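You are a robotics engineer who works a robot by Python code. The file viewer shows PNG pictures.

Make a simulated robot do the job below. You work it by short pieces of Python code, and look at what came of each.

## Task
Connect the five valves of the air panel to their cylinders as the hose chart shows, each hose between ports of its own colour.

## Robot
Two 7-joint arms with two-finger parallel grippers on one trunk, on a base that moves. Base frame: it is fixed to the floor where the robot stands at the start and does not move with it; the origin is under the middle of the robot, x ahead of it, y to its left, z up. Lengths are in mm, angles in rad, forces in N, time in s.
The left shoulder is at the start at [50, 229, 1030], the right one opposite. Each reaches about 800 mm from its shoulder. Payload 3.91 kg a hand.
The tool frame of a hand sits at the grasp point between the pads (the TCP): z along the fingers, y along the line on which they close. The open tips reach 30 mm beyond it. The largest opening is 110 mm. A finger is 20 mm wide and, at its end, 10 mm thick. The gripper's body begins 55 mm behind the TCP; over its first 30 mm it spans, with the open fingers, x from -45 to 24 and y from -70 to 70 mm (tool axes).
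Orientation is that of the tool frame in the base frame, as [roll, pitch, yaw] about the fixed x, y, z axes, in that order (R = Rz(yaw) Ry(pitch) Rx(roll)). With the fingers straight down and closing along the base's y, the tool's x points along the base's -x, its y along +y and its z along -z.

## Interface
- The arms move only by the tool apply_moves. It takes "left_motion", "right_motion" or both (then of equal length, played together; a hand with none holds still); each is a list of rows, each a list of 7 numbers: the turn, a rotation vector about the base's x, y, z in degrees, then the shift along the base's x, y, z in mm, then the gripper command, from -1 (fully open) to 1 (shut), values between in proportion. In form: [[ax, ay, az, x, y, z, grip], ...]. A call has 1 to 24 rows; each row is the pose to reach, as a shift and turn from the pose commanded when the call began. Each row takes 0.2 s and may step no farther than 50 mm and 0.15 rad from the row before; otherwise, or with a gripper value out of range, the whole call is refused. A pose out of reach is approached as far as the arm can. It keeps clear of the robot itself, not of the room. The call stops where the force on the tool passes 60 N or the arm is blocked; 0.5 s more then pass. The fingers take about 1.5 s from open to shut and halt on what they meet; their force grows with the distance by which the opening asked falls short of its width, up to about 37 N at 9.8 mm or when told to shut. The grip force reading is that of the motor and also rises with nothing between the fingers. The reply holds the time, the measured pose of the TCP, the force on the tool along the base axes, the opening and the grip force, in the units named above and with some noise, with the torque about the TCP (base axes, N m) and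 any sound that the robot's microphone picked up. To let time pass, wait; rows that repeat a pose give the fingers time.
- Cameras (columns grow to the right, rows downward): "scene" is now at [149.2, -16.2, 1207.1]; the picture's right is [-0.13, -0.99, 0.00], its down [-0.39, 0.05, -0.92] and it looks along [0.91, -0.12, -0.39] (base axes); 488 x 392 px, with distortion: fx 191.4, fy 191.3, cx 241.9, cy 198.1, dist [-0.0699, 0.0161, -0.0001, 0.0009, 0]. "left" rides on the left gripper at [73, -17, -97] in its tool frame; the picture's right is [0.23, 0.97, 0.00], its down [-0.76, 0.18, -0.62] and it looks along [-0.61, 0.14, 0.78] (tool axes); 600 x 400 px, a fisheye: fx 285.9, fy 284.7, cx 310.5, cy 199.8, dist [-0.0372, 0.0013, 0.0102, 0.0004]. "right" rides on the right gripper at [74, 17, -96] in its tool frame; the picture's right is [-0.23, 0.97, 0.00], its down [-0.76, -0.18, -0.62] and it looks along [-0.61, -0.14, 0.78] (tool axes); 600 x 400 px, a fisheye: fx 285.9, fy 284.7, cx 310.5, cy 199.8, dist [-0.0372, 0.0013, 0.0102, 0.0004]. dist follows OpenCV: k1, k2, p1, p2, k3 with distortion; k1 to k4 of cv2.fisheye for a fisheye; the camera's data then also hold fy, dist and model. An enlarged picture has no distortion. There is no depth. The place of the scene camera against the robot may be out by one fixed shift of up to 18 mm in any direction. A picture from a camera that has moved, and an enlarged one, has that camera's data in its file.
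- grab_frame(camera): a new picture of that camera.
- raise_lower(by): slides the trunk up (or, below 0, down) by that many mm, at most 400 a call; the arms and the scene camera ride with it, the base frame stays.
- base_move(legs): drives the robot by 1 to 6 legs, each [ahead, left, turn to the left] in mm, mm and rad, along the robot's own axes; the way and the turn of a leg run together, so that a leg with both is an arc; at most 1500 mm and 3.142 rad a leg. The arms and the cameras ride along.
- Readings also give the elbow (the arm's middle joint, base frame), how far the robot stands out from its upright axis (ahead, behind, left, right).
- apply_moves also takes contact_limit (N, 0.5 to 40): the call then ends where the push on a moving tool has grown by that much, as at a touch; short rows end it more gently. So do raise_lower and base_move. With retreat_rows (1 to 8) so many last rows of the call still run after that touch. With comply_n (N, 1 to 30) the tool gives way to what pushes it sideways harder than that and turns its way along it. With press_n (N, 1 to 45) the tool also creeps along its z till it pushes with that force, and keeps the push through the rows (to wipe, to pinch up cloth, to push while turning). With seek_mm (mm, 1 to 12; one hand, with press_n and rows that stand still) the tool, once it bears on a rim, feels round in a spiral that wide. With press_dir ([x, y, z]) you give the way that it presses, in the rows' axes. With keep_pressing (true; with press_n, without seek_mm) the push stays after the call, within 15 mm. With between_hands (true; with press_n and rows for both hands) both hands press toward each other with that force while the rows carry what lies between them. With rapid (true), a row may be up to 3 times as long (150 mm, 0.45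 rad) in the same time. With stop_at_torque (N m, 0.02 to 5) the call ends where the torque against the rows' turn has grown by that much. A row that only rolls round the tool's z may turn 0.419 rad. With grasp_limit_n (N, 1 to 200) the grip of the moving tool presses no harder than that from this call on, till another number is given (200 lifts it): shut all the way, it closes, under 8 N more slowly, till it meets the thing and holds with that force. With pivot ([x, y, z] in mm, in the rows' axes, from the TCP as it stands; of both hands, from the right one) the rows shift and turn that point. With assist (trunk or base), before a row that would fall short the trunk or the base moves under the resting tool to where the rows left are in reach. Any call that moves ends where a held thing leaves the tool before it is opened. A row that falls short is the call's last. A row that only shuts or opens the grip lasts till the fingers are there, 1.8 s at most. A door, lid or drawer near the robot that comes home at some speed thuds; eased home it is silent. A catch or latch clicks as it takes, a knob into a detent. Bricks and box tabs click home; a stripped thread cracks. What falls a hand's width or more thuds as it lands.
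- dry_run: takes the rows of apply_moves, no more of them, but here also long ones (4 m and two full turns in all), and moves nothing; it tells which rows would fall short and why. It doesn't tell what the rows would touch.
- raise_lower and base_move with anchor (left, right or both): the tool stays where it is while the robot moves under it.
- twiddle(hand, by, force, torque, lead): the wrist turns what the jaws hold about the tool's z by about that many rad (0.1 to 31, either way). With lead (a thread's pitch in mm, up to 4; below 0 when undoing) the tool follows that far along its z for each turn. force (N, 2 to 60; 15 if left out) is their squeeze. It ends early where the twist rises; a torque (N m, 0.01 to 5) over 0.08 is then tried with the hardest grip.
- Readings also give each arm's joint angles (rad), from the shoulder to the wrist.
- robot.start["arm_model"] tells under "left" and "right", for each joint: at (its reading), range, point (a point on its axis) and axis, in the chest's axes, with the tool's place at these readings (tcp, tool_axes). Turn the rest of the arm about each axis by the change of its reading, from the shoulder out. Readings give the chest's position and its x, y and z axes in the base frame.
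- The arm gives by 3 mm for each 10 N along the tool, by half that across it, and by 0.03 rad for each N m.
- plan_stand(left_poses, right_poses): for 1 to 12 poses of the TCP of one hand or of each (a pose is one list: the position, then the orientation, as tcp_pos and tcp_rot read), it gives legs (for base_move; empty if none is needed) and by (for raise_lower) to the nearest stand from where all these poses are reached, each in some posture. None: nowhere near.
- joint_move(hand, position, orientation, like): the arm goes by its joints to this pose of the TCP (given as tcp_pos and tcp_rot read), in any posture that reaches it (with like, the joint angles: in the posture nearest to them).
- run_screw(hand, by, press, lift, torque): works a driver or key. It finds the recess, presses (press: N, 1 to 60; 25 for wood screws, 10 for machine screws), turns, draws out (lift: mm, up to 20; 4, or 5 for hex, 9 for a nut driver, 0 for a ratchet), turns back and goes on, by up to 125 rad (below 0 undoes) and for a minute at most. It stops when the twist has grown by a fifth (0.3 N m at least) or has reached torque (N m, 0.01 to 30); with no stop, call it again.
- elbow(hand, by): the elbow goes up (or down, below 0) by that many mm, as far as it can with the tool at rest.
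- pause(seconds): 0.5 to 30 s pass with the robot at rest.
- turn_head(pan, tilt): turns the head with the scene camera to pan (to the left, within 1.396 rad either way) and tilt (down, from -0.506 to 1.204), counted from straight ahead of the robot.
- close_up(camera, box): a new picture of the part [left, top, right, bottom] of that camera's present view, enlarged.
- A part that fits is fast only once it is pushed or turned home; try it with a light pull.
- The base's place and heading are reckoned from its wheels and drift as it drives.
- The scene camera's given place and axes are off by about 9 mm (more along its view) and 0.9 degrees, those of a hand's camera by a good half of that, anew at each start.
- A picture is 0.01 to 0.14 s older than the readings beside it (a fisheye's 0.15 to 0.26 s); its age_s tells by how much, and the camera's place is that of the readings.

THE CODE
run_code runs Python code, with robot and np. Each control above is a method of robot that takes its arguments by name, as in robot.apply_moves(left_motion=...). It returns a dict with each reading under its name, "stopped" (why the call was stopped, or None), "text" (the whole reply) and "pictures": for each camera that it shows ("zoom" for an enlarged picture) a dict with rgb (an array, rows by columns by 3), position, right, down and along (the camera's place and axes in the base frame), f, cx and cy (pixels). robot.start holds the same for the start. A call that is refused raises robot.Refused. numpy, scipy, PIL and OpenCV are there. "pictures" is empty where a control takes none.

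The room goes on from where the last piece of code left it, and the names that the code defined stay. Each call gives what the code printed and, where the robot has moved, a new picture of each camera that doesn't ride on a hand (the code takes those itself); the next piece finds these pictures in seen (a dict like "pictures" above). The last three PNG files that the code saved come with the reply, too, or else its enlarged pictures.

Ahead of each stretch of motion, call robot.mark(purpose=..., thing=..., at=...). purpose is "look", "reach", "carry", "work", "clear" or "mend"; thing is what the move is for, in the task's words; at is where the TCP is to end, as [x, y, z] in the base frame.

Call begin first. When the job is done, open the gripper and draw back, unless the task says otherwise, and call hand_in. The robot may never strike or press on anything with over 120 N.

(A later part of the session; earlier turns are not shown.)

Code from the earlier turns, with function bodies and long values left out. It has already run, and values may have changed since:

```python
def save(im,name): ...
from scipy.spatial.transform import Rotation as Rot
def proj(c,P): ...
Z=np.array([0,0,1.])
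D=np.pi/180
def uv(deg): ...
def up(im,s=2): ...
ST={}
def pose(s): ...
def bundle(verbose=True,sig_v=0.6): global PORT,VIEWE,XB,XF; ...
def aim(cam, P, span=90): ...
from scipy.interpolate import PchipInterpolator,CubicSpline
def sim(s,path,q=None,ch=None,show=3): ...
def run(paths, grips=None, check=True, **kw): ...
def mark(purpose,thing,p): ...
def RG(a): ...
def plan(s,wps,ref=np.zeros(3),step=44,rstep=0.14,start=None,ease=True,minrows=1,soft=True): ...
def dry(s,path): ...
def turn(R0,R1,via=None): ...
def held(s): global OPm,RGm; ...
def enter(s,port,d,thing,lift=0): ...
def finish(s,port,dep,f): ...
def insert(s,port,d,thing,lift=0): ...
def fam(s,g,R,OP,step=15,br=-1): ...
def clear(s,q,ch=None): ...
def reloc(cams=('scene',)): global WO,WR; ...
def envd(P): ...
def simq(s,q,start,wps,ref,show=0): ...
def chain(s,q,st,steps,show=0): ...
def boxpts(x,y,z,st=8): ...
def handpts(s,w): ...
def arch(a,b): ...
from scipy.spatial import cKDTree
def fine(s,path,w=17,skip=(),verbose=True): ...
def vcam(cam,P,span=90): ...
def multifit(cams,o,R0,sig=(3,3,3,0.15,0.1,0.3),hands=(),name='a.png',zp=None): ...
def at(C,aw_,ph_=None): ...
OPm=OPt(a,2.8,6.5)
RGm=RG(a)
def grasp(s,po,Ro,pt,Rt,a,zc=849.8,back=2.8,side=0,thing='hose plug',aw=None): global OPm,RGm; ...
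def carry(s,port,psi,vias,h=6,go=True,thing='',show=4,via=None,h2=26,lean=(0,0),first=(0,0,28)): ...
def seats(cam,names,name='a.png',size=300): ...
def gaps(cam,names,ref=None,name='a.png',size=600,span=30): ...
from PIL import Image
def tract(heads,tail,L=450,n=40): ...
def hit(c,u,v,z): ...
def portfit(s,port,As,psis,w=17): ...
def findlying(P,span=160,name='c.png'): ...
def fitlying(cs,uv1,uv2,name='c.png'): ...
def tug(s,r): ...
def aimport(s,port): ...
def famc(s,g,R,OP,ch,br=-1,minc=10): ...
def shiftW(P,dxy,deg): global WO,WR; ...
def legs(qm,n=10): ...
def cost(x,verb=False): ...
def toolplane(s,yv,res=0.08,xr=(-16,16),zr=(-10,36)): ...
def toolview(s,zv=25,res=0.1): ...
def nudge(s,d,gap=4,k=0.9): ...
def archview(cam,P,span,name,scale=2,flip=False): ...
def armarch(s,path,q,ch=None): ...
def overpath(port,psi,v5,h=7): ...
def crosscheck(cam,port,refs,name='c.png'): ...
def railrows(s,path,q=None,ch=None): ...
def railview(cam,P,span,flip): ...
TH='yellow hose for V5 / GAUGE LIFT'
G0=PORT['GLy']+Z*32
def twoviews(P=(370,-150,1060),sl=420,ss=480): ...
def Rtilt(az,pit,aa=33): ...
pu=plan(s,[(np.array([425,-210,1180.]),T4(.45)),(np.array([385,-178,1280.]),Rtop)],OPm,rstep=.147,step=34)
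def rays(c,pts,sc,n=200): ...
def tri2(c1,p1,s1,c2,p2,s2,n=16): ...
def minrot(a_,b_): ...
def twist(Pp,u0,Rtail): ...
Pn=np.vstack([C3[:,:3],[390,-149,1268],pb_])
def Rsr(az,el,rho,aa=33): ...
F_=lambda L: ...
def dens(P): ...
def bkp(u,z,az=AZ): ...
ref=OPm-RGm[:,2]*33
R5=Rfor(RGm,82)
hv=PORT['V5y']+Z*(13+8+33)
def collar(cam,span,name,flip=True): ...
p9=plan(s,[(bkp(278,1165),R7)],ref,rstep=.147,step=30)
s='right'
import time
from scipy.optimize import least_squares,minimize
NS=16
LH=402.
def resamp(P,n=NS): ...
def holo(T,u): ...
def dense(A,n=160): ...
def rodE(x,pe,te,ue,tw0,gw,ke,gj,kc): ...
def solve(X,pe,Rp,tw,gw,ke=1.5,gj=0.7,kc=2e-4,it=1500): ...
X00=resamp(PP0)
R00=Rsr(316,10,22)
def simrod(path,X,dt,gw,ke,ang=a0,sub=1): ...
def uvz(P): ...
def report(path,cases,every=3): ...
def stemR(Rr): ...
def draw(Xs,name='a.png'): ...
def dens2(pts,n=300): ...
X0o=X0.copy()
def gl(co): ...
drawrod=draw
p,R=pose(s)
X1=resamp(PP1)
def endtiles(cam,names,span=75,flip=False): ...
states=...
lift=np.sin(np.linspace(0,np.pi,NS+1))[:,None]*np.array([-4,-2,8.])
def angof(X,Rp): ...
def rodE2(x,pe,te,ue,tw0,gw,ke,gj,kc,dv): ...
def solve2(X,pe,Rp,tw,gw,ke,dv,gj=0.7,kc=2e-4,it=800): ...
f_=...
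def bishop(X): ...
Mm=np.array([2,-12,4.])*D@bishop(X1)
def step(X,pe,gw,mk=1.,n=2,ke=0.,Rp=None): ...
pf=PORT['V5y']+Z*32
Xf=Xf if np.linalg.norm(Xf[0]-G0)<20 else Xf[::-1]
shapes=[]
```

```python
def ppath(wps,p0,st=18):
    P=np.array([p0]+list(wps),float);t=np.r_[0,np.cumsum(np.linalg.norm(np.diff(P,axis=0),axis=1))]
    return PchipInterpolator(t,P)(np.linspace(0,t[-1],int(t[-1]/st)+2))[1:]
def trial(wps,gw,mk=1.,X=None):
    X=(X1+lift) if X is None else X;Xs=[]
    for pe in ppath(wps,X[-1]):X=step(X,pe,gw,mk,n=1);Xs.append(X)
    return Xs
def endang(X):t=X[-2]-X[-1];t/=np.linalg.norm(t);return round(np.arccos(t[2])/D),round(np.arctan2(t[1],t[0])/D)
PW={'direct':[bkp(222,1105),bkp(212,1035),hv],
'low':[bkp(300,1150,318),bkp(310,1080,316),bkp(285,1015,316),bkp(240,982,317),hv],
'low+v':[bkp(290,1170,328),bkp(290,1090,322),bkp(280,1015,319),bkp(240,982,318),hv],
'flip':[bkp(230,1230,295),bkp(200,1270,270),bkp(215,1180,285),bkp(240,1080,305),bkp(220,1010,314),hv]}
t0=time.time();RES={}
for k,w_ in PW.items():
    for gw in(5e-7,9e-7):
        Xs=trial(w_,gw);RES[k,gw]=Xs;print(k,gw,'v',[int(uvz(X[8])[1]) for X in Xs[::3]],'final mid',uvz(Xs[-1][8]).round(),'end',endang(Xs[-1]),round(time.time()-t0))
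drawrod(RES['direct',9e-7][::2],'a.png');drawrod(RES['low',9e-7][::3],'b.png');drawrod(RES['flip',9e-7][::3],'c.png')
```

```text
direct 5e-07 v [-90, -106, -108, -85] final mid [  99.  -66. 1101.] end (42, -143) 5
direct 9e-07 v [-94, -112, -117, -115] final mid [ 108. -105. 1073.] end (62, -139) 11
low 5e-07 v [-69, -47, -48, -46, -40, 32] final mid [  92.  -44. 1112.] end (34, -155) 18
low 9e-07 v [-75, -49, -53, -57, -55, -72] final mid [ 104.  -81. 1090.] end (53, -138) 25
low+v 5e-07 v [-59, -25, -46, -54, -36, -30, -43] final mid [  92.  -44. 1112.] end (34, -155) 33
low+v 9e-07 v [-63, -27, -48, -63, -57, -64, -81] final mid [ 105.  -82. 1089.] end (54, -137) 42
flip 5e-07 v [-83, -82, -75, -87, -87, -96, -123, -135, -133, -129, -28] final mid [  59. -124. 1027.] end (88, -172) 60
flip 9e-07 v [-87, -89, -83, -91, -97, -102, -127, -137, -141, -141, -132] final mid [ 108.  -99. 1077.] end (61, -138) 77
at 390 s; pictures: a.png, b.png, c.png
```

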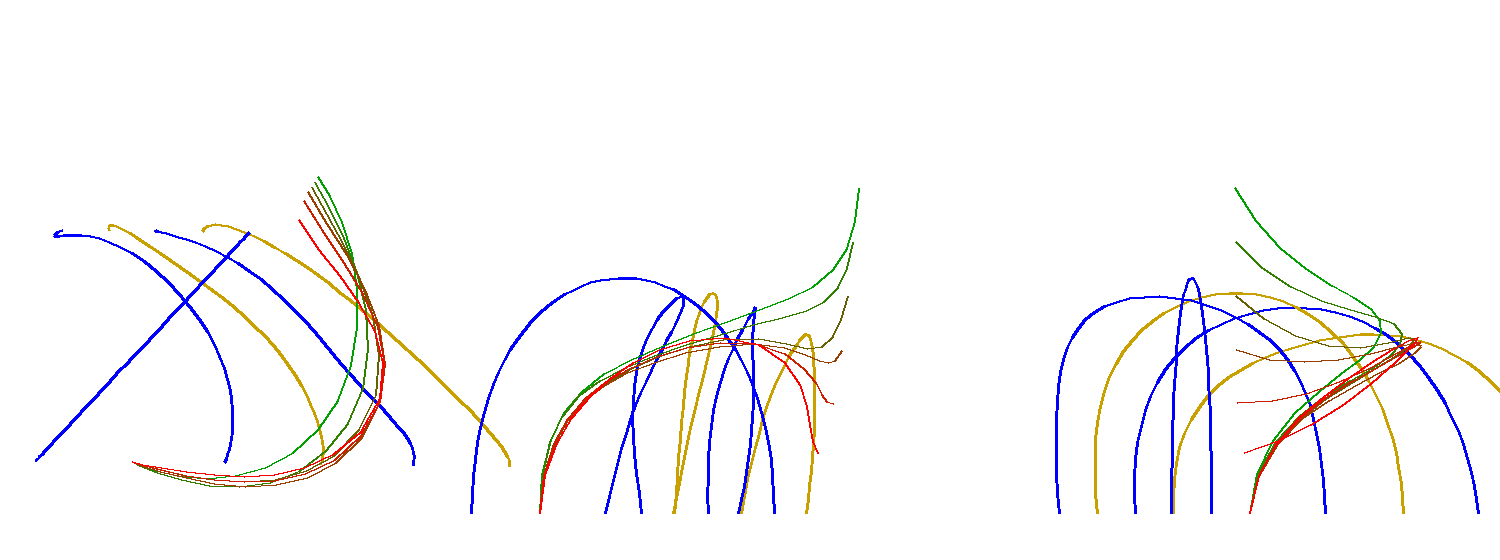

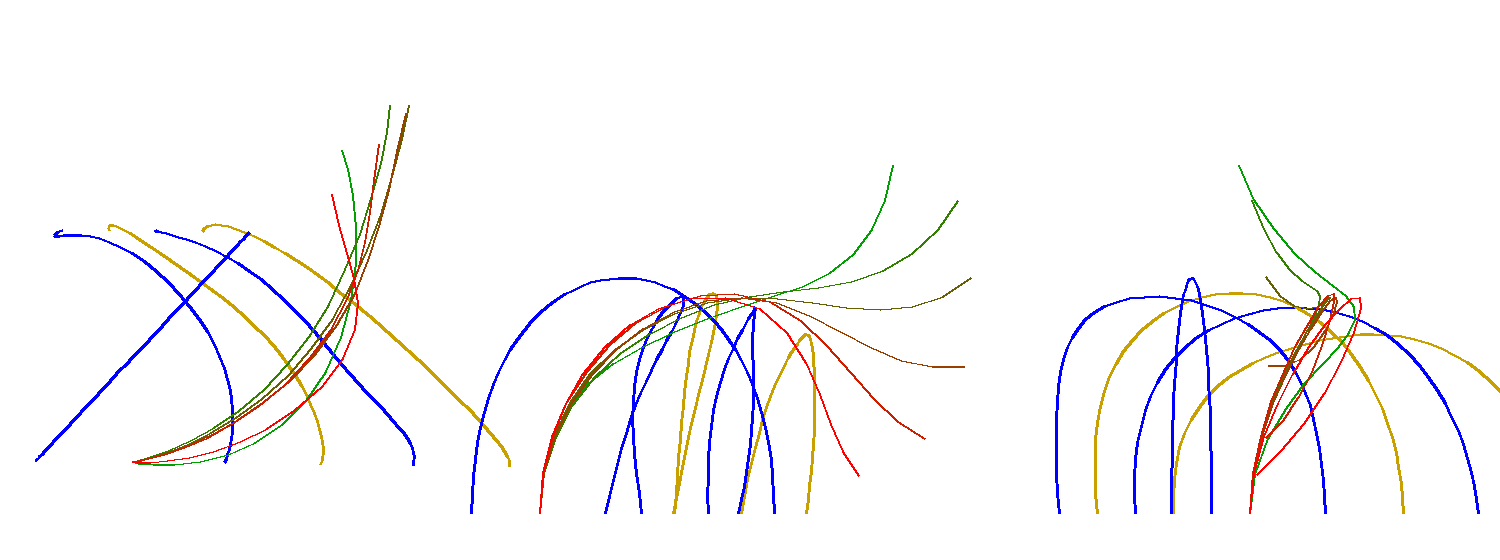

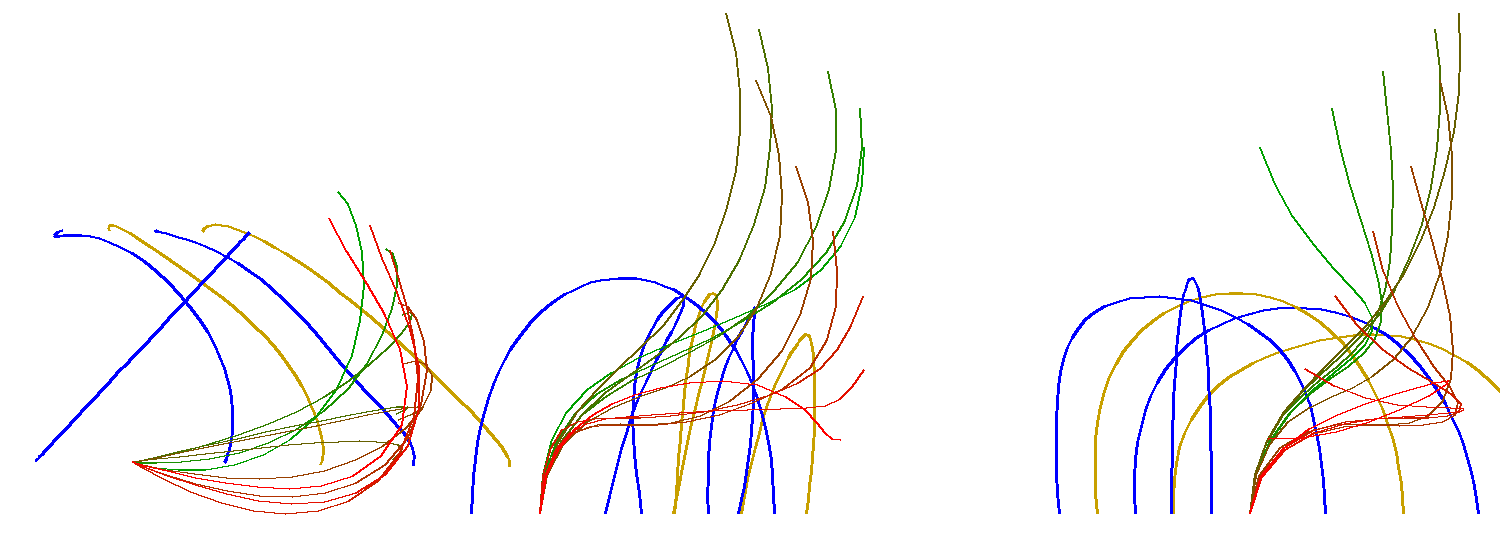

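```python
# chart's right edge from the scene and left cameras
def ray2(c,u,v):
    d=c['along']+(u-c['cx'])/c['f']*c['right']+(v-c['cy'])/c['f']*c['down'];return c['position'],d/np.linalg.norm(d)
ca=aim('scene',np.array((560,-190,980.)),330);cb=aim('right',np.array((560,-190,980.)),260);cc=aim('left',np.array((560,-190,980.)),300)
save(up(ca['rgb'],2),'a.png');save(cb['rgb'],'b.png');save(cc['rgb'],'c.png')
```

```text
at 390 s; pictures: a.png, b.png, c.png
```

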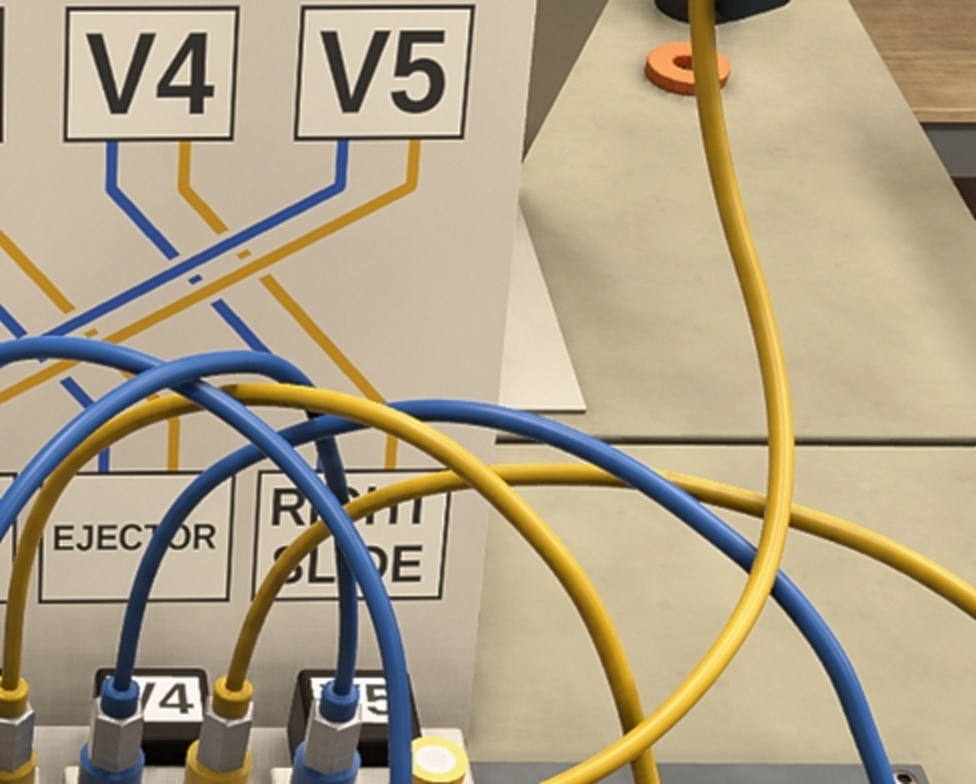

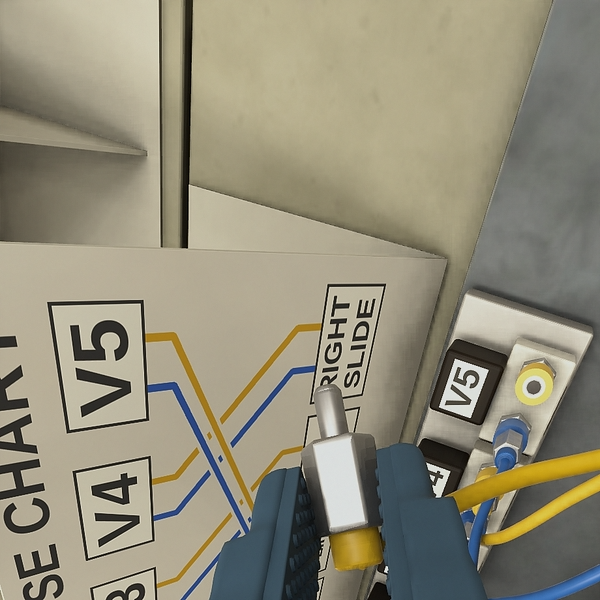

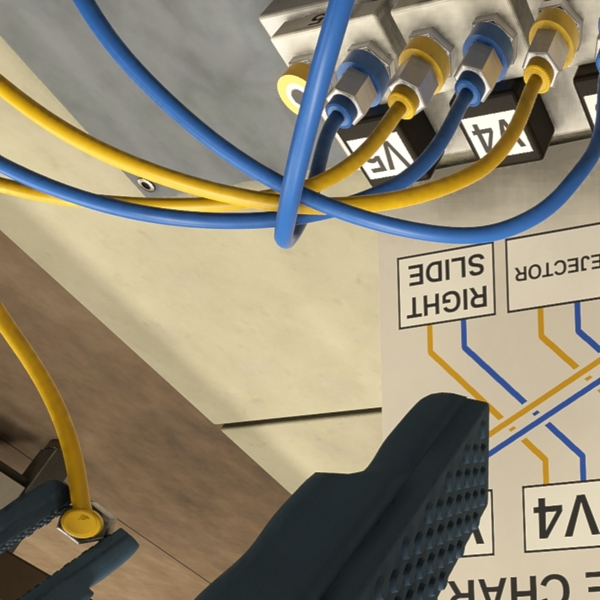

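```python
def tri(*rs):
    A_=sum(np.eye(3)-np.outer(d,d) for o_,d in rs);b_=sum((np.eye(3)-np.outer(d,d))@o_ for o_,d in rs);return np.linalg.solve(A_,b_)
print('V5 box top right',tri(ray2(ca,474/2,6/2),ray2(cb,50,302)).round(),'RS box bottom right',tri(ray2(ca,441/2,598/2),ray2(cb,384,285),ray2(cc,398,259)).round())
o_,d=ray2(cb,447,259);print('foot corner',(o_+d*(848-o_[2])/d[2]).round())
```

```text
V5 box top right [ 642. -182. 1076.] RS box bottom right [ 542. -187.  906.]
foot corner [ 515. -199.  848.]
at 390 s; pictures: none, as the robot has not moved
```

```python
PW={'a':[bkp(290,1175,330),bkp(305,1110,335),bkp(285,1040,333),bkp(240,995,326),hv],
'b':[bkp(290,1175,332),bkp(295,1110,342),bkp(265,1040,340),bkp(222,995,329),hv],
'c':[bkp(300,1175,326),bkp(322,1100,328),bkp(295,1030,327),bkp(245,988,323),hv]}
t0=time.time()
for k,w_ in PW.items():
    for gw in(5e-7,9e-7):
        Xs=trial(w_,gw);RES[k,gw]=Xs;st_=[np.linalg.norm(np.diff(X,axis=0),axis=1).sum()-LH for X in Xs]
        print(k,gw,'v',[int(uvz(X[8])[1]) for X in Xs[::2]],'final mid',uvz(Xs[-1][8]).round(),'end',endang(Xs[-1]),'stretch',np.max(st_).round(1),round(time.time()-t0))
drawrod(RES['a',9e-7][::3]+RES['a',9e-7][-1:],'a.png');drawrod(RES['b',9e-7][::3]+RES['b',9e-7][-1:],'b.png');drawrod(RES['c',9e-7][::3]+RES['c',9e-7][-1:],'c.png')
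```

```text
a 5e-07 v [-63, -32, -8, -3, -2, -8, -22, -28, -37, -31] final mid [  92.  -41. 1113.] end (33, -158) stretch 0.1 9
a 9e-07 v [-66, -35, -8, -3, -2, -12, -29, -34, -49, -75] final mid [ 105.  -81. 1090.] end (53, -137) stretch 0.5 19
b 5e-07 v [-63, -30, -4, 2, 4, -2, -18, -28, -40, -27, -41] final mid [  92.  -41. 1113.] end (33, -158) stretch 0.0 30
b 9e-07 v [-66, -34, -6, 1, 5, -1, -28, -31, -44, -55, -50] final mid [ 105.  -51. 1101.] end (32, -120) stretch 0.4 39
c 5e-07 v [-63, -30, -6, -1, 0, 0, -11, -22, -27, -29] final mid [  92.  -41. 1113.] end (32, -159) stretch 1.7 49
c 9e-07 v [-67, -34, -6, -2, -1, -3, -29, -32, -40, -71] final mid [ 104.  -81. 1090.] end (52, -138) stretch 1.9 57
at 390 s; pictures: a.png, b.png, c.png
```

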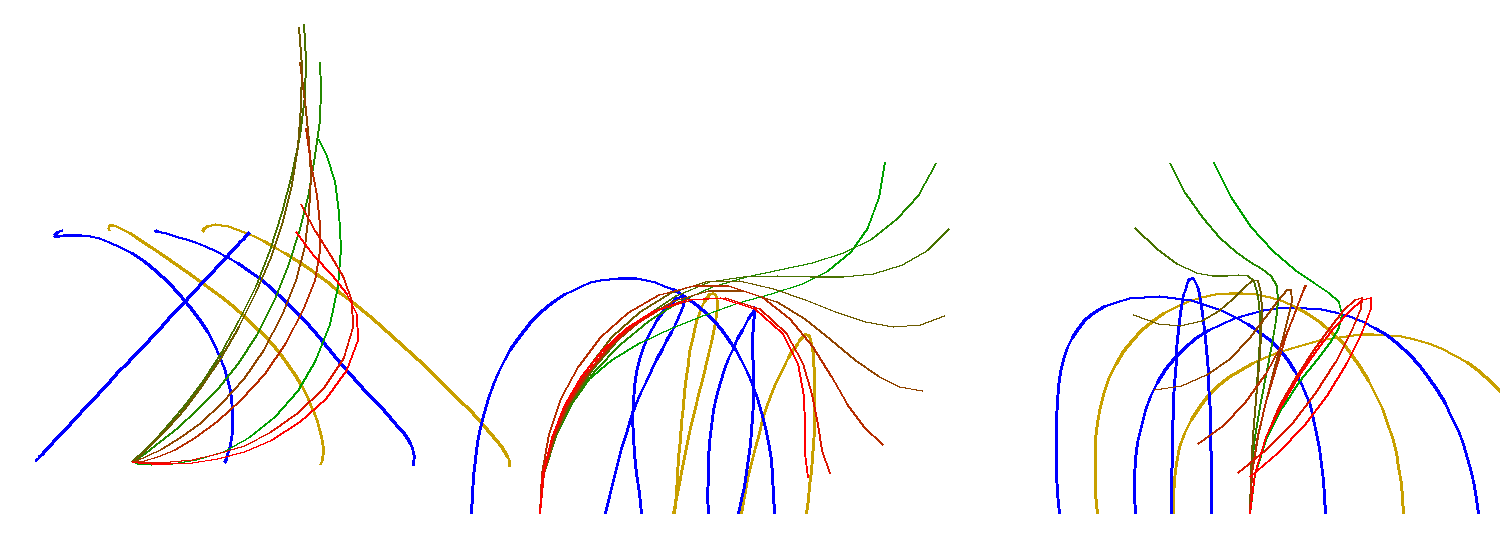

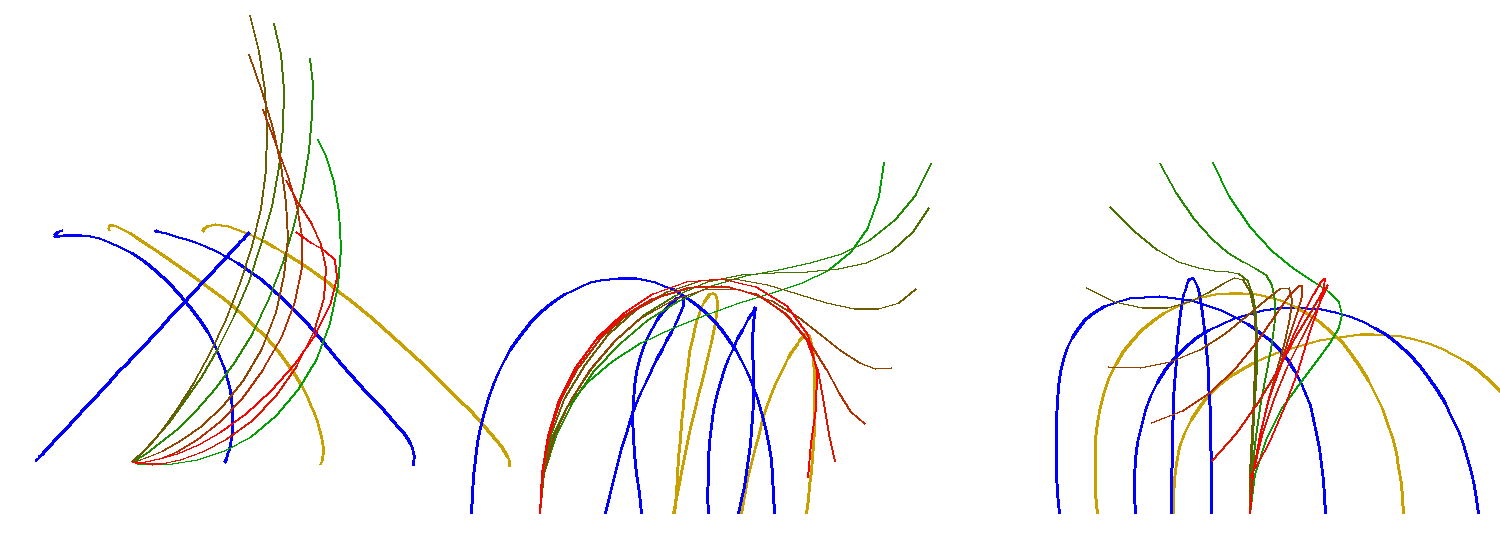

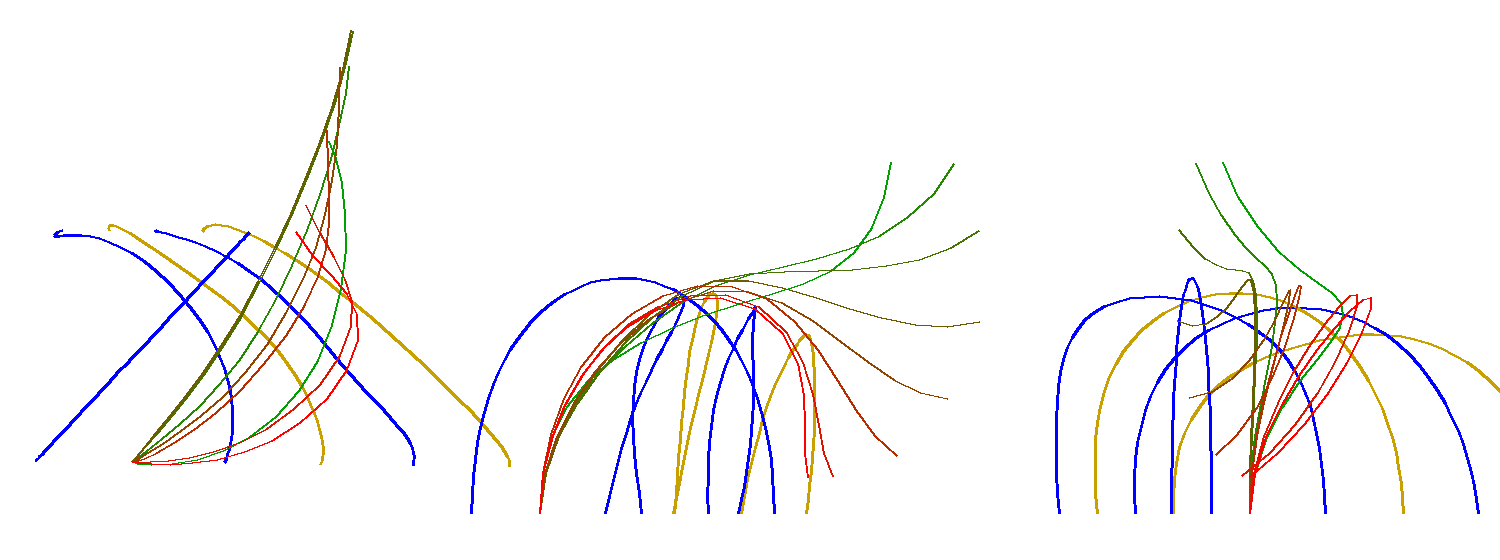

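```python
print(Rot.from_matrix(Rsr(330,-90,68)@R5.T).magnitude()/D)
wD=[(bkp(272,1195,328),Rsr(322,-18,28)),(bkp(298,1145,334),Rsr(335,-14,38)),(bkp(299,1090,335),Rsr(338,-24,48)),(bkp(278,1033,333),Rsr(336,-50,60)),(bkp(236,993,326),Rsr(332,-77,67)),(hv,R5)]
pD=plan(s,wD,ref,rstep=.13,step=30);print(len(pD))
q_=sim(s,pD,show=2);armarch(s,pD,np.array(ST['right_joint angles']));fine(s,pD,17,skip=('V5y',));dry(s,pD)
def chartd(Q):return np.maximum(-((Q-[515,0,848])@np.array([0.872,0,-0.489])),np.maximum(np.abs(Q[:,1])-205,Q[:,2]-1125))
HP=handpts(s,17);HP['plug']=np.array([OPm+RGm[:,2]*13])
print('chart',[min(int(chartd(pp+Q@RR.T).min()) for Q in HP.values()) for pp,RR in pD])
tf=cKDTree(HP['fing']);tb=cKDTree(np.vstack([HP['body'],HP['cam']]))
for gw in(5e-7,9e-7):
    X=X1+lift;o_=[]
    for pp,RR in pD:
        pe=pp+RR@ref;X=step(X,(pe+X[-1])/2,gw,n=1);X=step(X,pe,gw,n=1);Q=(resamp(X,200)-pp)@RR;t=X[-1]-X[-2];t/=np.linalg.norm(t)
        o_.append((int(uvz(X[8])[1]),int(np.arccos(t@RR@RGm[:,2])/D),int(tf.query(Q[:-4])[0].min()),int(tb.query(Q)[0].min()),round(float(np.linalg.norm(np.diff(X,axis=0),axis=1).sum()-LH),1)))
    print(gw,o_)
```

```text
1.2384069961865218
20
1 [ 507. -199. 1211.] [ 1.85  0.44 -1.79  0.92  1.73 -1.22 -1.69] [ 154. -335. 1356.] 0.0
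3 [ 546. -193. 1197.] [ 1.75  0.4  -1.72  0.78  1.75 -1.05 -1.96] [ 163. -324. 1332.] 0.0
5 [ 565. -185. 1145.] [ 1.6   0.38 -1.61  0.66  1.86 -0.92 -2.21] [ 170. -317. 1288.] 0.1
7 [ 567. -185. 1092.] [ 1.47  0.23 -1.46  0.28  2.05 -1.01 -2.44] [ 179. -273. 1254.] 0.1
9 [ 557. -187. 1059.] [ 1.39  0.29 -1.38  0.34  2.09 -1.06 -2.3 ] [ 173. -290. 1231.] 13.7
11 [ 540. -188. 1032.] [ 1.33  0.31 -1.31  0.34  2.13 -1.13 -2.18] [ 168. -297. 1213.] 18.4
13 [ 516. -192. 1008.] [ 1.27  0.33 -1.26  0.34  2.17 -1.2  -2.03] [ 162. -304. 1198.] 16.7
15 [ 481. -194.  988.] [ 1.25  0.24 -1.22  0.09  2.24 -1.36 -1.99] [ 167. -277. 1191.] 1.4
17 [ 439. -189.  976.] [ 1.2   0.23 -1.18  0.03  2.27 -1.49 -1.92] [ 163. -275. 1179.] 9.9
19 [ 434. -188.  974.] [ 1.2   0.23 -1.17  0.03  2.27 -1.5  -1.91] [ 162. -275. 1177.] 11.3
rows 20 clear {'table': 83, 'rail': 103, 'wall': 710, 'chart': 62, 'panel': 76, 'self': 68} err 18.8
   arm-arch []
   fine {'fing-port': (19, 'V5b', 18), 'body-hose': (6, 'V4y', 17)}
DRY right hand would fall short: row 9, 10, 11, 12, 13, 14, 15 (row 9: the arm is stretched; short by 3.0 mm and 0.017 rad; another posture of the arm reaches the last pose; with assist the robot looks for a place from which the rows are in reach)
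chart [158, 142, 125, 98, 72, 54, 39, 28, 23, 23, 25, 28, 33, 42, 50, 57, 71, 80, 83, 83]
5e-07 [(-64, 113, 4, 71, -0.8), (-45, 102, 6, 71, -0.5), (-27, 87, 8, 71, -0.3), (-12, 73, 9, 71, -0.2), (-8, 61, 10, 70, -0.1), (-9, 54, 10, 61, -0.2), (-11, 49, 10, 51, -0.1), (-10, 45, 10, 46, 0.1), (-11, 46, 9, 43, 0.0), (-14, 47, 9, 42, 0.0), (-21, 49, 9, 40, 0.0), (-25, 50, 8, 37, -0.2), (-23, 49, 8, 37, -0.5), (-28, 49, 8, 34, -0.5), (-34, 47, 8, 30, -0.5), (-38, 42, 9, 28, -0.4), (6, 21, 13, 54, -0.6), (0, 10, 13, 46, -0.7), (1, 7, 13, 46, -0.6), (2, 6, 13, 46, -0.6)]
9e-07 [(-68, 113, 4, 71, -0.7), (-51, 100, 6, 71, -0.2), (-28, 87, 8, 71, -0.2), (-14, 74, 9, 71, -0.1), (-9, 63, 9, 71, 0.0), (-10, 57, 10, 63, -0.1), (-11, 52, 10, 55, -0.0), (-12, 49, 9, 48, 0.2), (-15, 50, 9, 45, 0.3), (-20, 51, 9, 43, 0.3), (-29, 53, 8, 39, 0.2), (-29, 54, 8, 36, -0.2), (-30, 54, 8, 34, -0.5), (-33, 51, 8, 33, -0.5), (-40, 51, 8, 29, -0.4), (-50, 46, 8, 21, -0.5), (-53, 35, 9, 15, -0.7), (-51, 32, 10, 14, -0.6), (-51, 31, 10, 14, -0.5), (-51, 31, 10, 14, -0.5)]
at 390 s; pictures: scene
```

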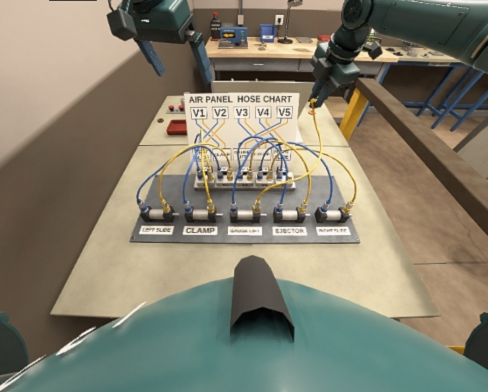

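```python
def chk(w_,gws=(5e-7,9e-7),X=None,**kw):
    pD=plan(s,w_,ref,rstep=.13,step=30,**kw);print(len(pD),[RR[:,2].round(2).tolist() for _,RR in w_])
    q_=sim(s,pD,show=3);armarch(s,pD,np.array(ST['right_joint angles']));fine(s,pD,17,skip=('V5y',));dry(s,pD)
    print('chart',min(min(int(chartd(pp+Q@RR.T).min()) for Q in HP.values()) for pp,RR in pD))
    X_=X
    for gw in gws:
        X=(X1+lift) if X_ is None else X_;o_=[]
        for pp,RR in pD:
            pe=pp+RR@ref;X=step(X,(pe+X[-1])/2,gw,n=1);X=step(X,pe,gw,n=1);Q=(resamp(X,200)-pp)@RR;t=X[-1]-X[-2];t/=np.linalg.norm(t)
            o_.append((int(uvz(X[8])[1]),int(np.arccos(t@RR@RGm[:,2])/D),int(tf.query(Q[:-4])[0].min()),int(tb.query(Q)[0].min()),round(float(np.linalg.norm(np.diff(X,axis=0),axis=1).sum()-LH),1)))
        print(gw,o_[::2])
    return pD
wD=[(bkp(270,1195,328),Rsr(325,-15,20)),(bkp(295,1145,334),Rsr(342,-8,22)),(bkp(294,1090,335),Rsr(348,-16,26)),(bkp(273,1033,333),Rsr(348,-44,40)),(bkp(234,993,325),Rsr(340,-76,62)),(hv,R5)]
pD=chk(wD)
```

```text
24 [[0.43, 0.05, -0.9], [0.51, 0.17, -0.85], [0.39, 0.29, -0.87], [0.06, 0.54, -0.84], [0.02, 0.78, -0.62], [0.12, 0.84, -0.53]]
2 [ 515. -196. 1214.] [ 1.85  0.37 -1.8   0.83  1.72 -1.26 -1.85] [ 160. -315. 1357.] 0.0
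5 [ 561. -180. 1173.] [ 1.71  0.27 -1.73  0.6   1.73 -1.06 -2.32] [ 176. -285. 1320.] 0.1
8 [ 567. -176. 1095.] [ 1.53  0.05 -1.57  0.05  1.94 -1.2  -2.78] [ 185. -217. 1269.] 20.9
11 [ 553. -180. 1051.] [ 1.46  0.1  -1.51  0.05  2.08 -1.38 -2.66] [ 183. -233. 1246.] 51.2
14 [ 530. -187. 1020.] [ 1.39  0.15 -1.47  0.05  2.21 -1.47 -2.44] [ 179. -249. 1227.] 54.2
17 [ 499. -195.  997.] [ 1.31  0.2  -1.42  0.05  2.33 -1.5  -2.2 ] [ 173. -265. 1206.] 39.7
20 [ 449. -191.  978.] [ 1.23  0.23 -1.35  0.03  2.41 -1.48 -1.97] [ 164. -273. 1181.] 2.7
23 [ 434. -188.  974.] [ 1.2   0.23 -1.32  0.03  2.42 -1.5  -1.92] [ 161. -274. 1175.] 11.3
rows 24 clear {'table': 83, 'rail': 103, 'wall': 685, 'chart': 70, 'panel': 76, 'self': 50} err 56.9
   arm-arch []
   fine {'fing-port': (19, 'V5b', 22), 'body-hose': (6, 'V4y', 21)}
DRY right hand would fall short: row 9, 10, 11, 12, 13, 14, 15, 16, 17, 18, 19, 20 (row 9: the arm is stretched; short by 23.0 mm and 0.105 rad; another posture of the arm reaches the last pose; with assist the robot looks for a place from which the rows are in reach)
chart 24
5e-07 [(-68, 113, 4, 71, -0.8), (-39, 93, 8, 71, -0.4), (-15, 66, 10, 71, -0.2), (-15, 46, 12, 66, -0.2), (-19, 35, 12, 56, 0.0), (-24, 38, 12, 55, 0.0), (-27, 40, 11, 52, -0.4), (-29, 42, 10, 47, -0.5), (-36, 43, 10, 42, -0.5), (-39, 40, 10, 36, -0.4), (-10, 16, 12, 44, -0.7), (0, 7, 13, 46, -0.6)]
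9e-07 [(-73, 112, 4, 71, -0.7), (-43, 92, 8, 71, -0.2), (-17, 67, 10, 71, -0.0), (-15, 48, 12, 69, -0.1), (-24, 39, 12, 58, 0.4), (-30, 42, 11, 55, 0.1), (-30, 44, 11, 51, -0.5), (-33, 45, 10, 46, -0.5), (-40, 47, 9, 42, -0.5), (-52, 43, 9, 30, -0.6), (-53, 34, 9, 16, -0.6), (-51, 31, 10, 14, -0.5)]
at 390 s; pictures: scene
```

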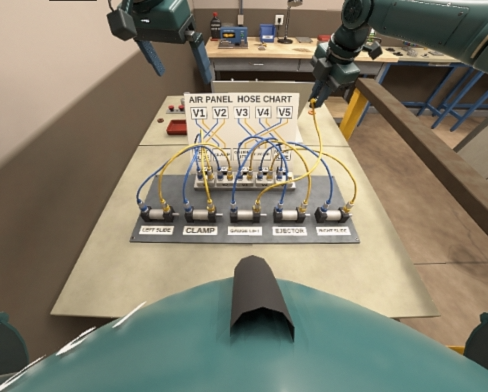

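```python
def Rze(z,el):
    z=np.array(z,float);z/=np.linalg.norm(z);b1=np.cross(z,Z);b1/=np.linalg.norm(b1);b2=np.cross(b1,z)
    k_=np.clip((np.sin(el*D)-np.sin(33*D)*z[2])/np.cos(33*D)/b2[2],-1,1);x=b2*k_+b1*np.sqrt(1-k_*k_);return np.array([x,np.cross(z,x),z]).T
wD=[(bkp(270,1195,328),Rze((.45,.2,-.87),-22)),(bkp(295,1145,334),Rze((.52,.36,-.77),-22)),(bkp(294,1090,335),Rze((.52,.5,-.69),-30)),(bkp(273,1033,333),Rze((.43,.65,-.63),-52)),(bkp(234,993,325),Rze((.25,.79,-.56),-76)),(hv,R5)]
print([stemR(w_[1]) for w_ in wD])
pD=chk(wD)
```

```text
[(322, -21), (329, -21), (331, -30), (330, -52), (338, -76), (82, -90)]
18 [[0.45, 0.2, -0.87], [0.52, 0.36, -0.77], [0.52, 0.5, -0.69], [0.43, 0.65, -0.63], [0.25, 0.79, -0.56], [0.12, 0.84, -0.53]]
2 [ 530. -197. 1209.] [ 1.79  0.43 -1.71  0.82  1.79 -1.13 -1.86] [ 158. -332. 1340.] 0.0
5 [ 560. -185. 1130.] [ 1.55  0.41 -1.57  0.67  1.93 -0.89 -2.07] [ 167. -326. 1276.] 0.0
8 [ 550. -185. 1060.] [ 1.37  0.38 -1.42  0.51  2.13 -0.91 -2.11] [ 165. -317. 1226.] 0.0
11 [ 516. -190. 1013.] [ 1.27  0.37 -1.34  0.41  2.29 -1.06 -2.02] [ 158. -315. 1196.] 0.0
14 [ 455. -192.  980.] [ 1.15  0.49 -1.32  0.57  2.38 -1.2  -1.78] [ 135. -349. 1171.] 0.1
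17 [ 434. -188.  974.] [ 1.12  0.54 -1.32  0.67  2.4  -1.2  -1.7 ] [ 125. -363. 1166.] 0.0
rows 18 clear {'table': 89, 'rail': 98, 'wall': 719, 'chart': 59, 'panel': 64, 'self': 84} err 0.1
   arm-arch []
   fine {'fing-port': (19, 'V5b', 16), 'body-hose': (7, 'V4y', 15)}
DRY every row is in reach
chart 28
5e-07 [(-62, 114, 4, 71, -0.8), (-24, 88, 7, 71, -0.3), (-11, 67, 8, 68, -0.2), (-17, 57, 8, 46, -0.1), (-23, 55, 8, 36, 0.0), (-26, 52, 8, 29, -0.6), (-36, 46, 8, 26, -0.4), (-16, 20, 12, 41, -0.7), (1, 7, 13, 46, -0.6)]
9e-07 [(-67, 113, 4, 71, -0.8), (-25, 89, 7, 71, -0.0), (-13, 69, 8, 70, -0.0), (-22, 60, 8, 46, 0.2), (-31, 59, 7, 33, 0.3), (-32, 56, 7, 27, -0.5), (-42, 49, 8, 25, -0.4), (-54, 34, 9, 16, -0.7), (-51, 31, 10, 14, -0.5)]
at 390 s; pictures: scene
```

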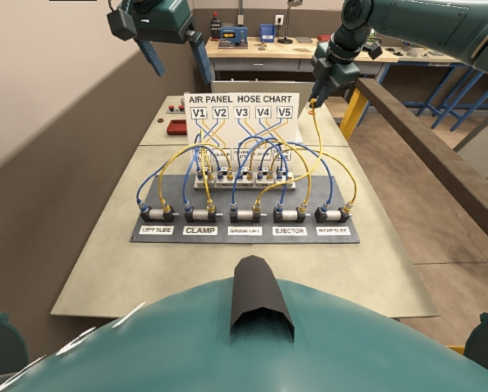

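```python
p11=plan(s,wD[:3],ref,rstep=.13,step=30);print(len(p11))
mark('mend',TH,p11[-1][0])
r=run({s:p11})
p,R=pose(s);pb_=p+R@ref
collar('right',70,'a.png')
cL3=aim('left',np.array((400,-130,1070.)),330);Image.fromarray(cL3['rgb'][::-1,::-1]).resize((900,900),Image.LANCZOS).save('b.png')
cS3=aim('scene',np.array((400,-130,1060.)),400);save(up(cS3['rgb'],2),'c.png')
```

```text
10
right t 392.1 tcp [ 557.2 -182.5 1100.9] F [-0.7 -0.5 -0.1] w 17.1 gf 36.8 q [ 1.45  0.43 -1.47  0.67  1.96 -0.85 -2.09] el [ 163. -331. 1251.] ch [-174.8    7.5 1282. ] stop None
  >> right joints allow a turn about the tool's z of: [5.236, -0.873]
   err [-3.3  1.8  1.6] [-0.15 -0.07 -0.12]
at 392 s; pictures: scene, a.png, b.png, c.png
```

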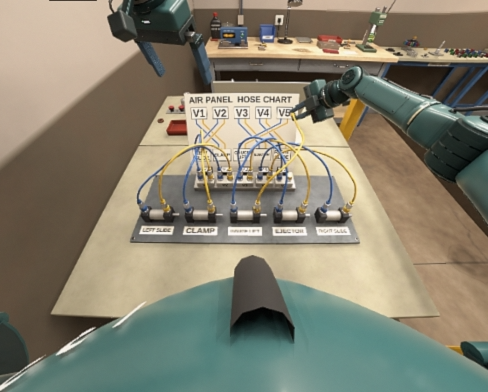

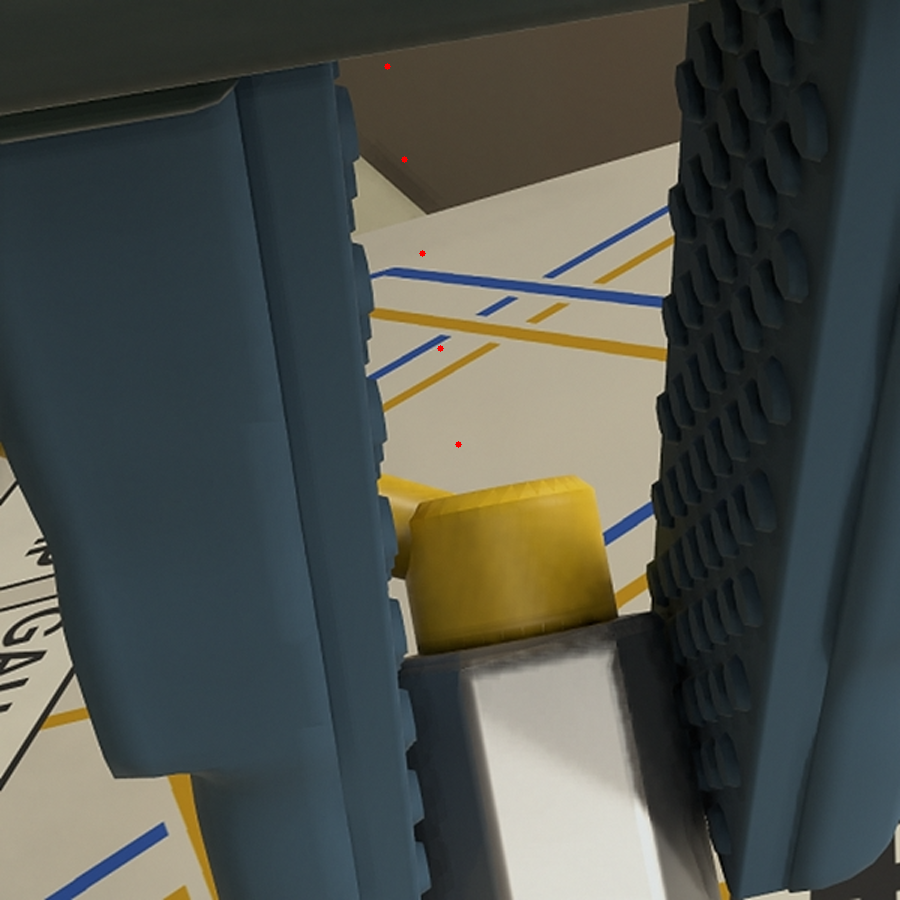

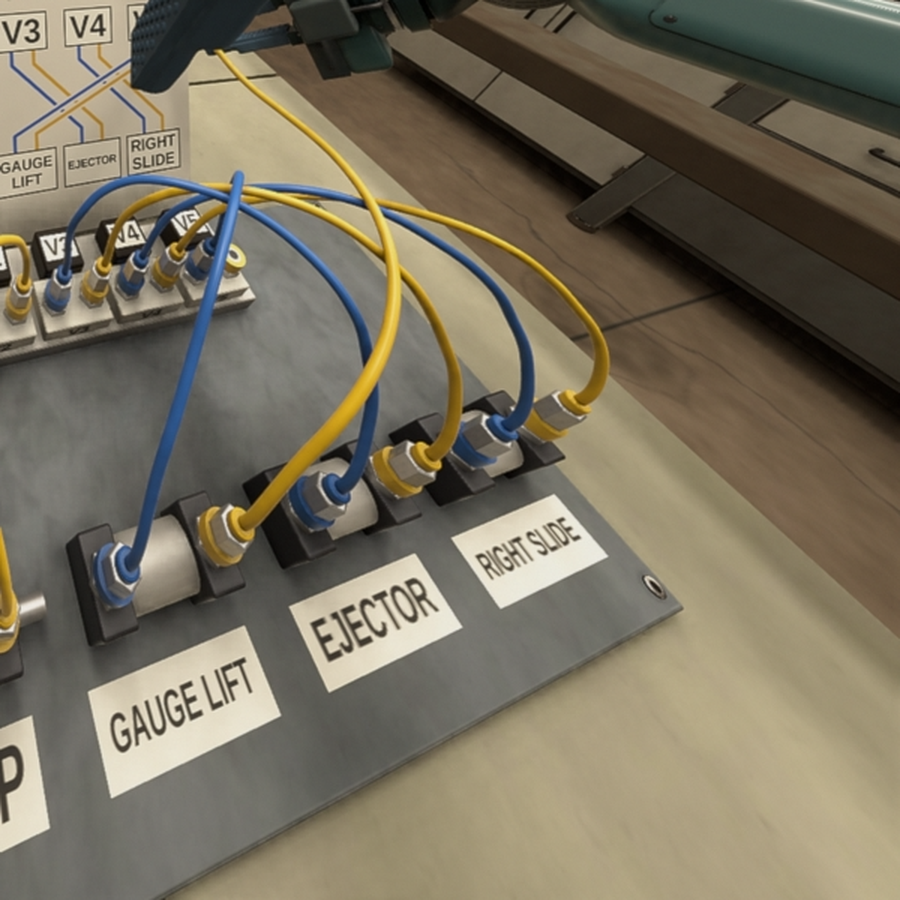

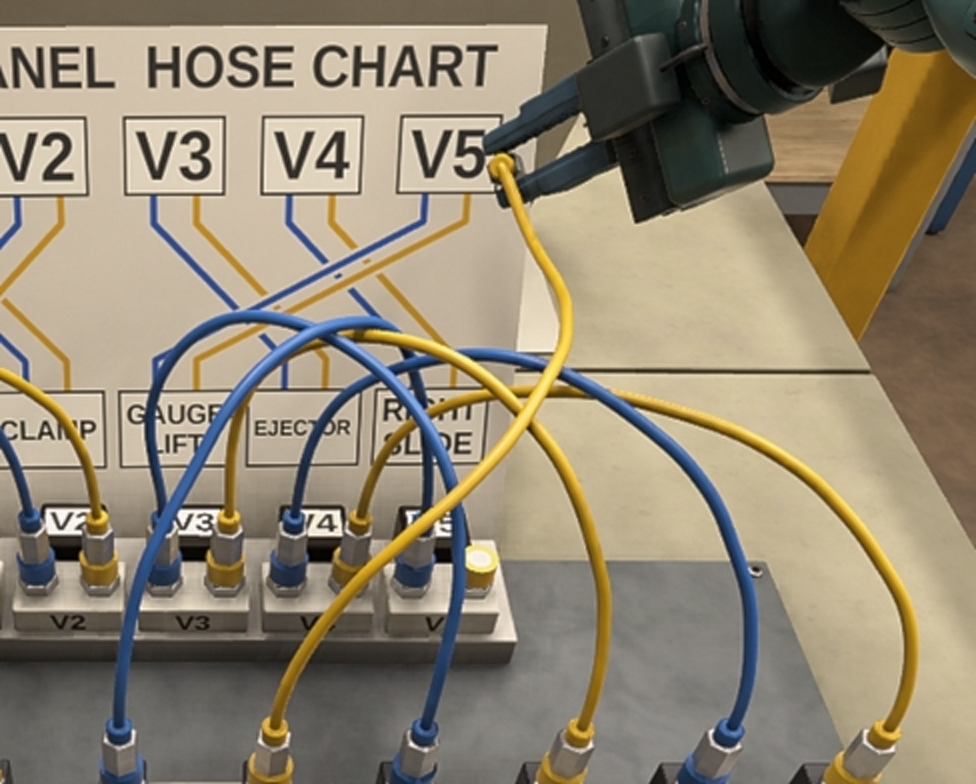

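```python
kk=900/cL3['rgb'].shape[1];print(proj(cS3,np.array([G0,pb_]))*2,900-proj(cL3,np.array([G0,pb_]))*kk)
pL3=900-np.array([(247,521),(270,497),(305,457),(343,416),(372,370),(390,322),(394,280),(386,235),(365,193),(335,155),(295,122),(255,90),(228,62),(212,42)],float)
pS3=[(275,726),(286,688),(315,638),(360,582),(420,526),(475,479),(520,425),(552,372),(567,325),(559,285),(535,245),(518,205),(503,165)]
H3=tri2(cS3,pS3,2,cL3,pL3,kk,n=20)
for h_ in H3:print(h_.round(1),uvz(h_[:3]).round())
PP3=np.vstack([G0,H3[1:-1,:3],pb_]);print(np.linalg.norm(np.diff(PP3,axis=0),axis=1).sum())
X3=resamp(PP3);angof(X3,R@RGm);print((rodE.th/D).round())
Xm=step(X3+lift,pb_,8e-7,n=3);drawrod([X3,Xm]);print(np.sqrt(((Xm-X3)**2).sum(1).mean()))
```

```text
[[275.52 724.99]
 [499.4  166.14]] [[246.05 524.54]
 [210.64  40.58]]
[293.9 -39.2 955.7   2.2] [ -0.   0. 956.]
[297.1 -42.3 977.6   0.4] [  4.   0. 978.]
[300.4 -48.3 996.3   0.3] [ 11.  -2. 996.]
[ 304.3  -56.  1012.1    0.2] [  19.   -6. 1012.]
[ 307.8  -64.4 1026.5    0.1] [  27.  -10. 1027.]
[ 311.2  -73.5 1039.4    0. ] [  36.  -14. 1039.]
[ 315.7  -83.7 1049.6    0.1] [  46.  -19. 1050.]
[ 321.1  -94.4 1058.2    0.3] [  57.  -23. 1058.]
[ 327.5 -105.7 1065.3    0.4] [  69.  -27. 1065.]
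[ 334.8 -116.9 1071.7    0.3] [  82.  -31. 1072.]
[ 344.2 -127.2 1078.1    0.1] [  96.  -32. 1078.]
[ 354.9 -137.  1084.4    0.1] [ 110.  -33. 1084.]
[ 369.  -147.1 1089.     0.2] [ 128.  -31. 1089.]
[ 388.1 -157.2 1091.3    0.1] [ 149.  -26. 1091.]
[ 415.2 -168.  1090.     0. ] [ 176.  -16. 1090.]
[ 455.8 -176.3 1081.6    0. ] [ 212.    5. 1082.]
[ 496.1 -179.  1073.4    0.1] [ 244.   29. 1073.]
[ 519.3 -173.6 1076.8    0.1] [ 258.   49. 1077.]
[ 542.1 -169.7 1082.1    0. ] [ 272.   67. 1082.]
[ 556.2 -163.4 1092.6    2. ] [ 279.   81. 1093.]
402.6845780231928
[12. 12.  9.  8. 15. 10. 11. 12. 15. 10. 11.  6.  4. 22.  8. 20. 76.]
5.899718422932066
at 392 s; pictures: a.png
```

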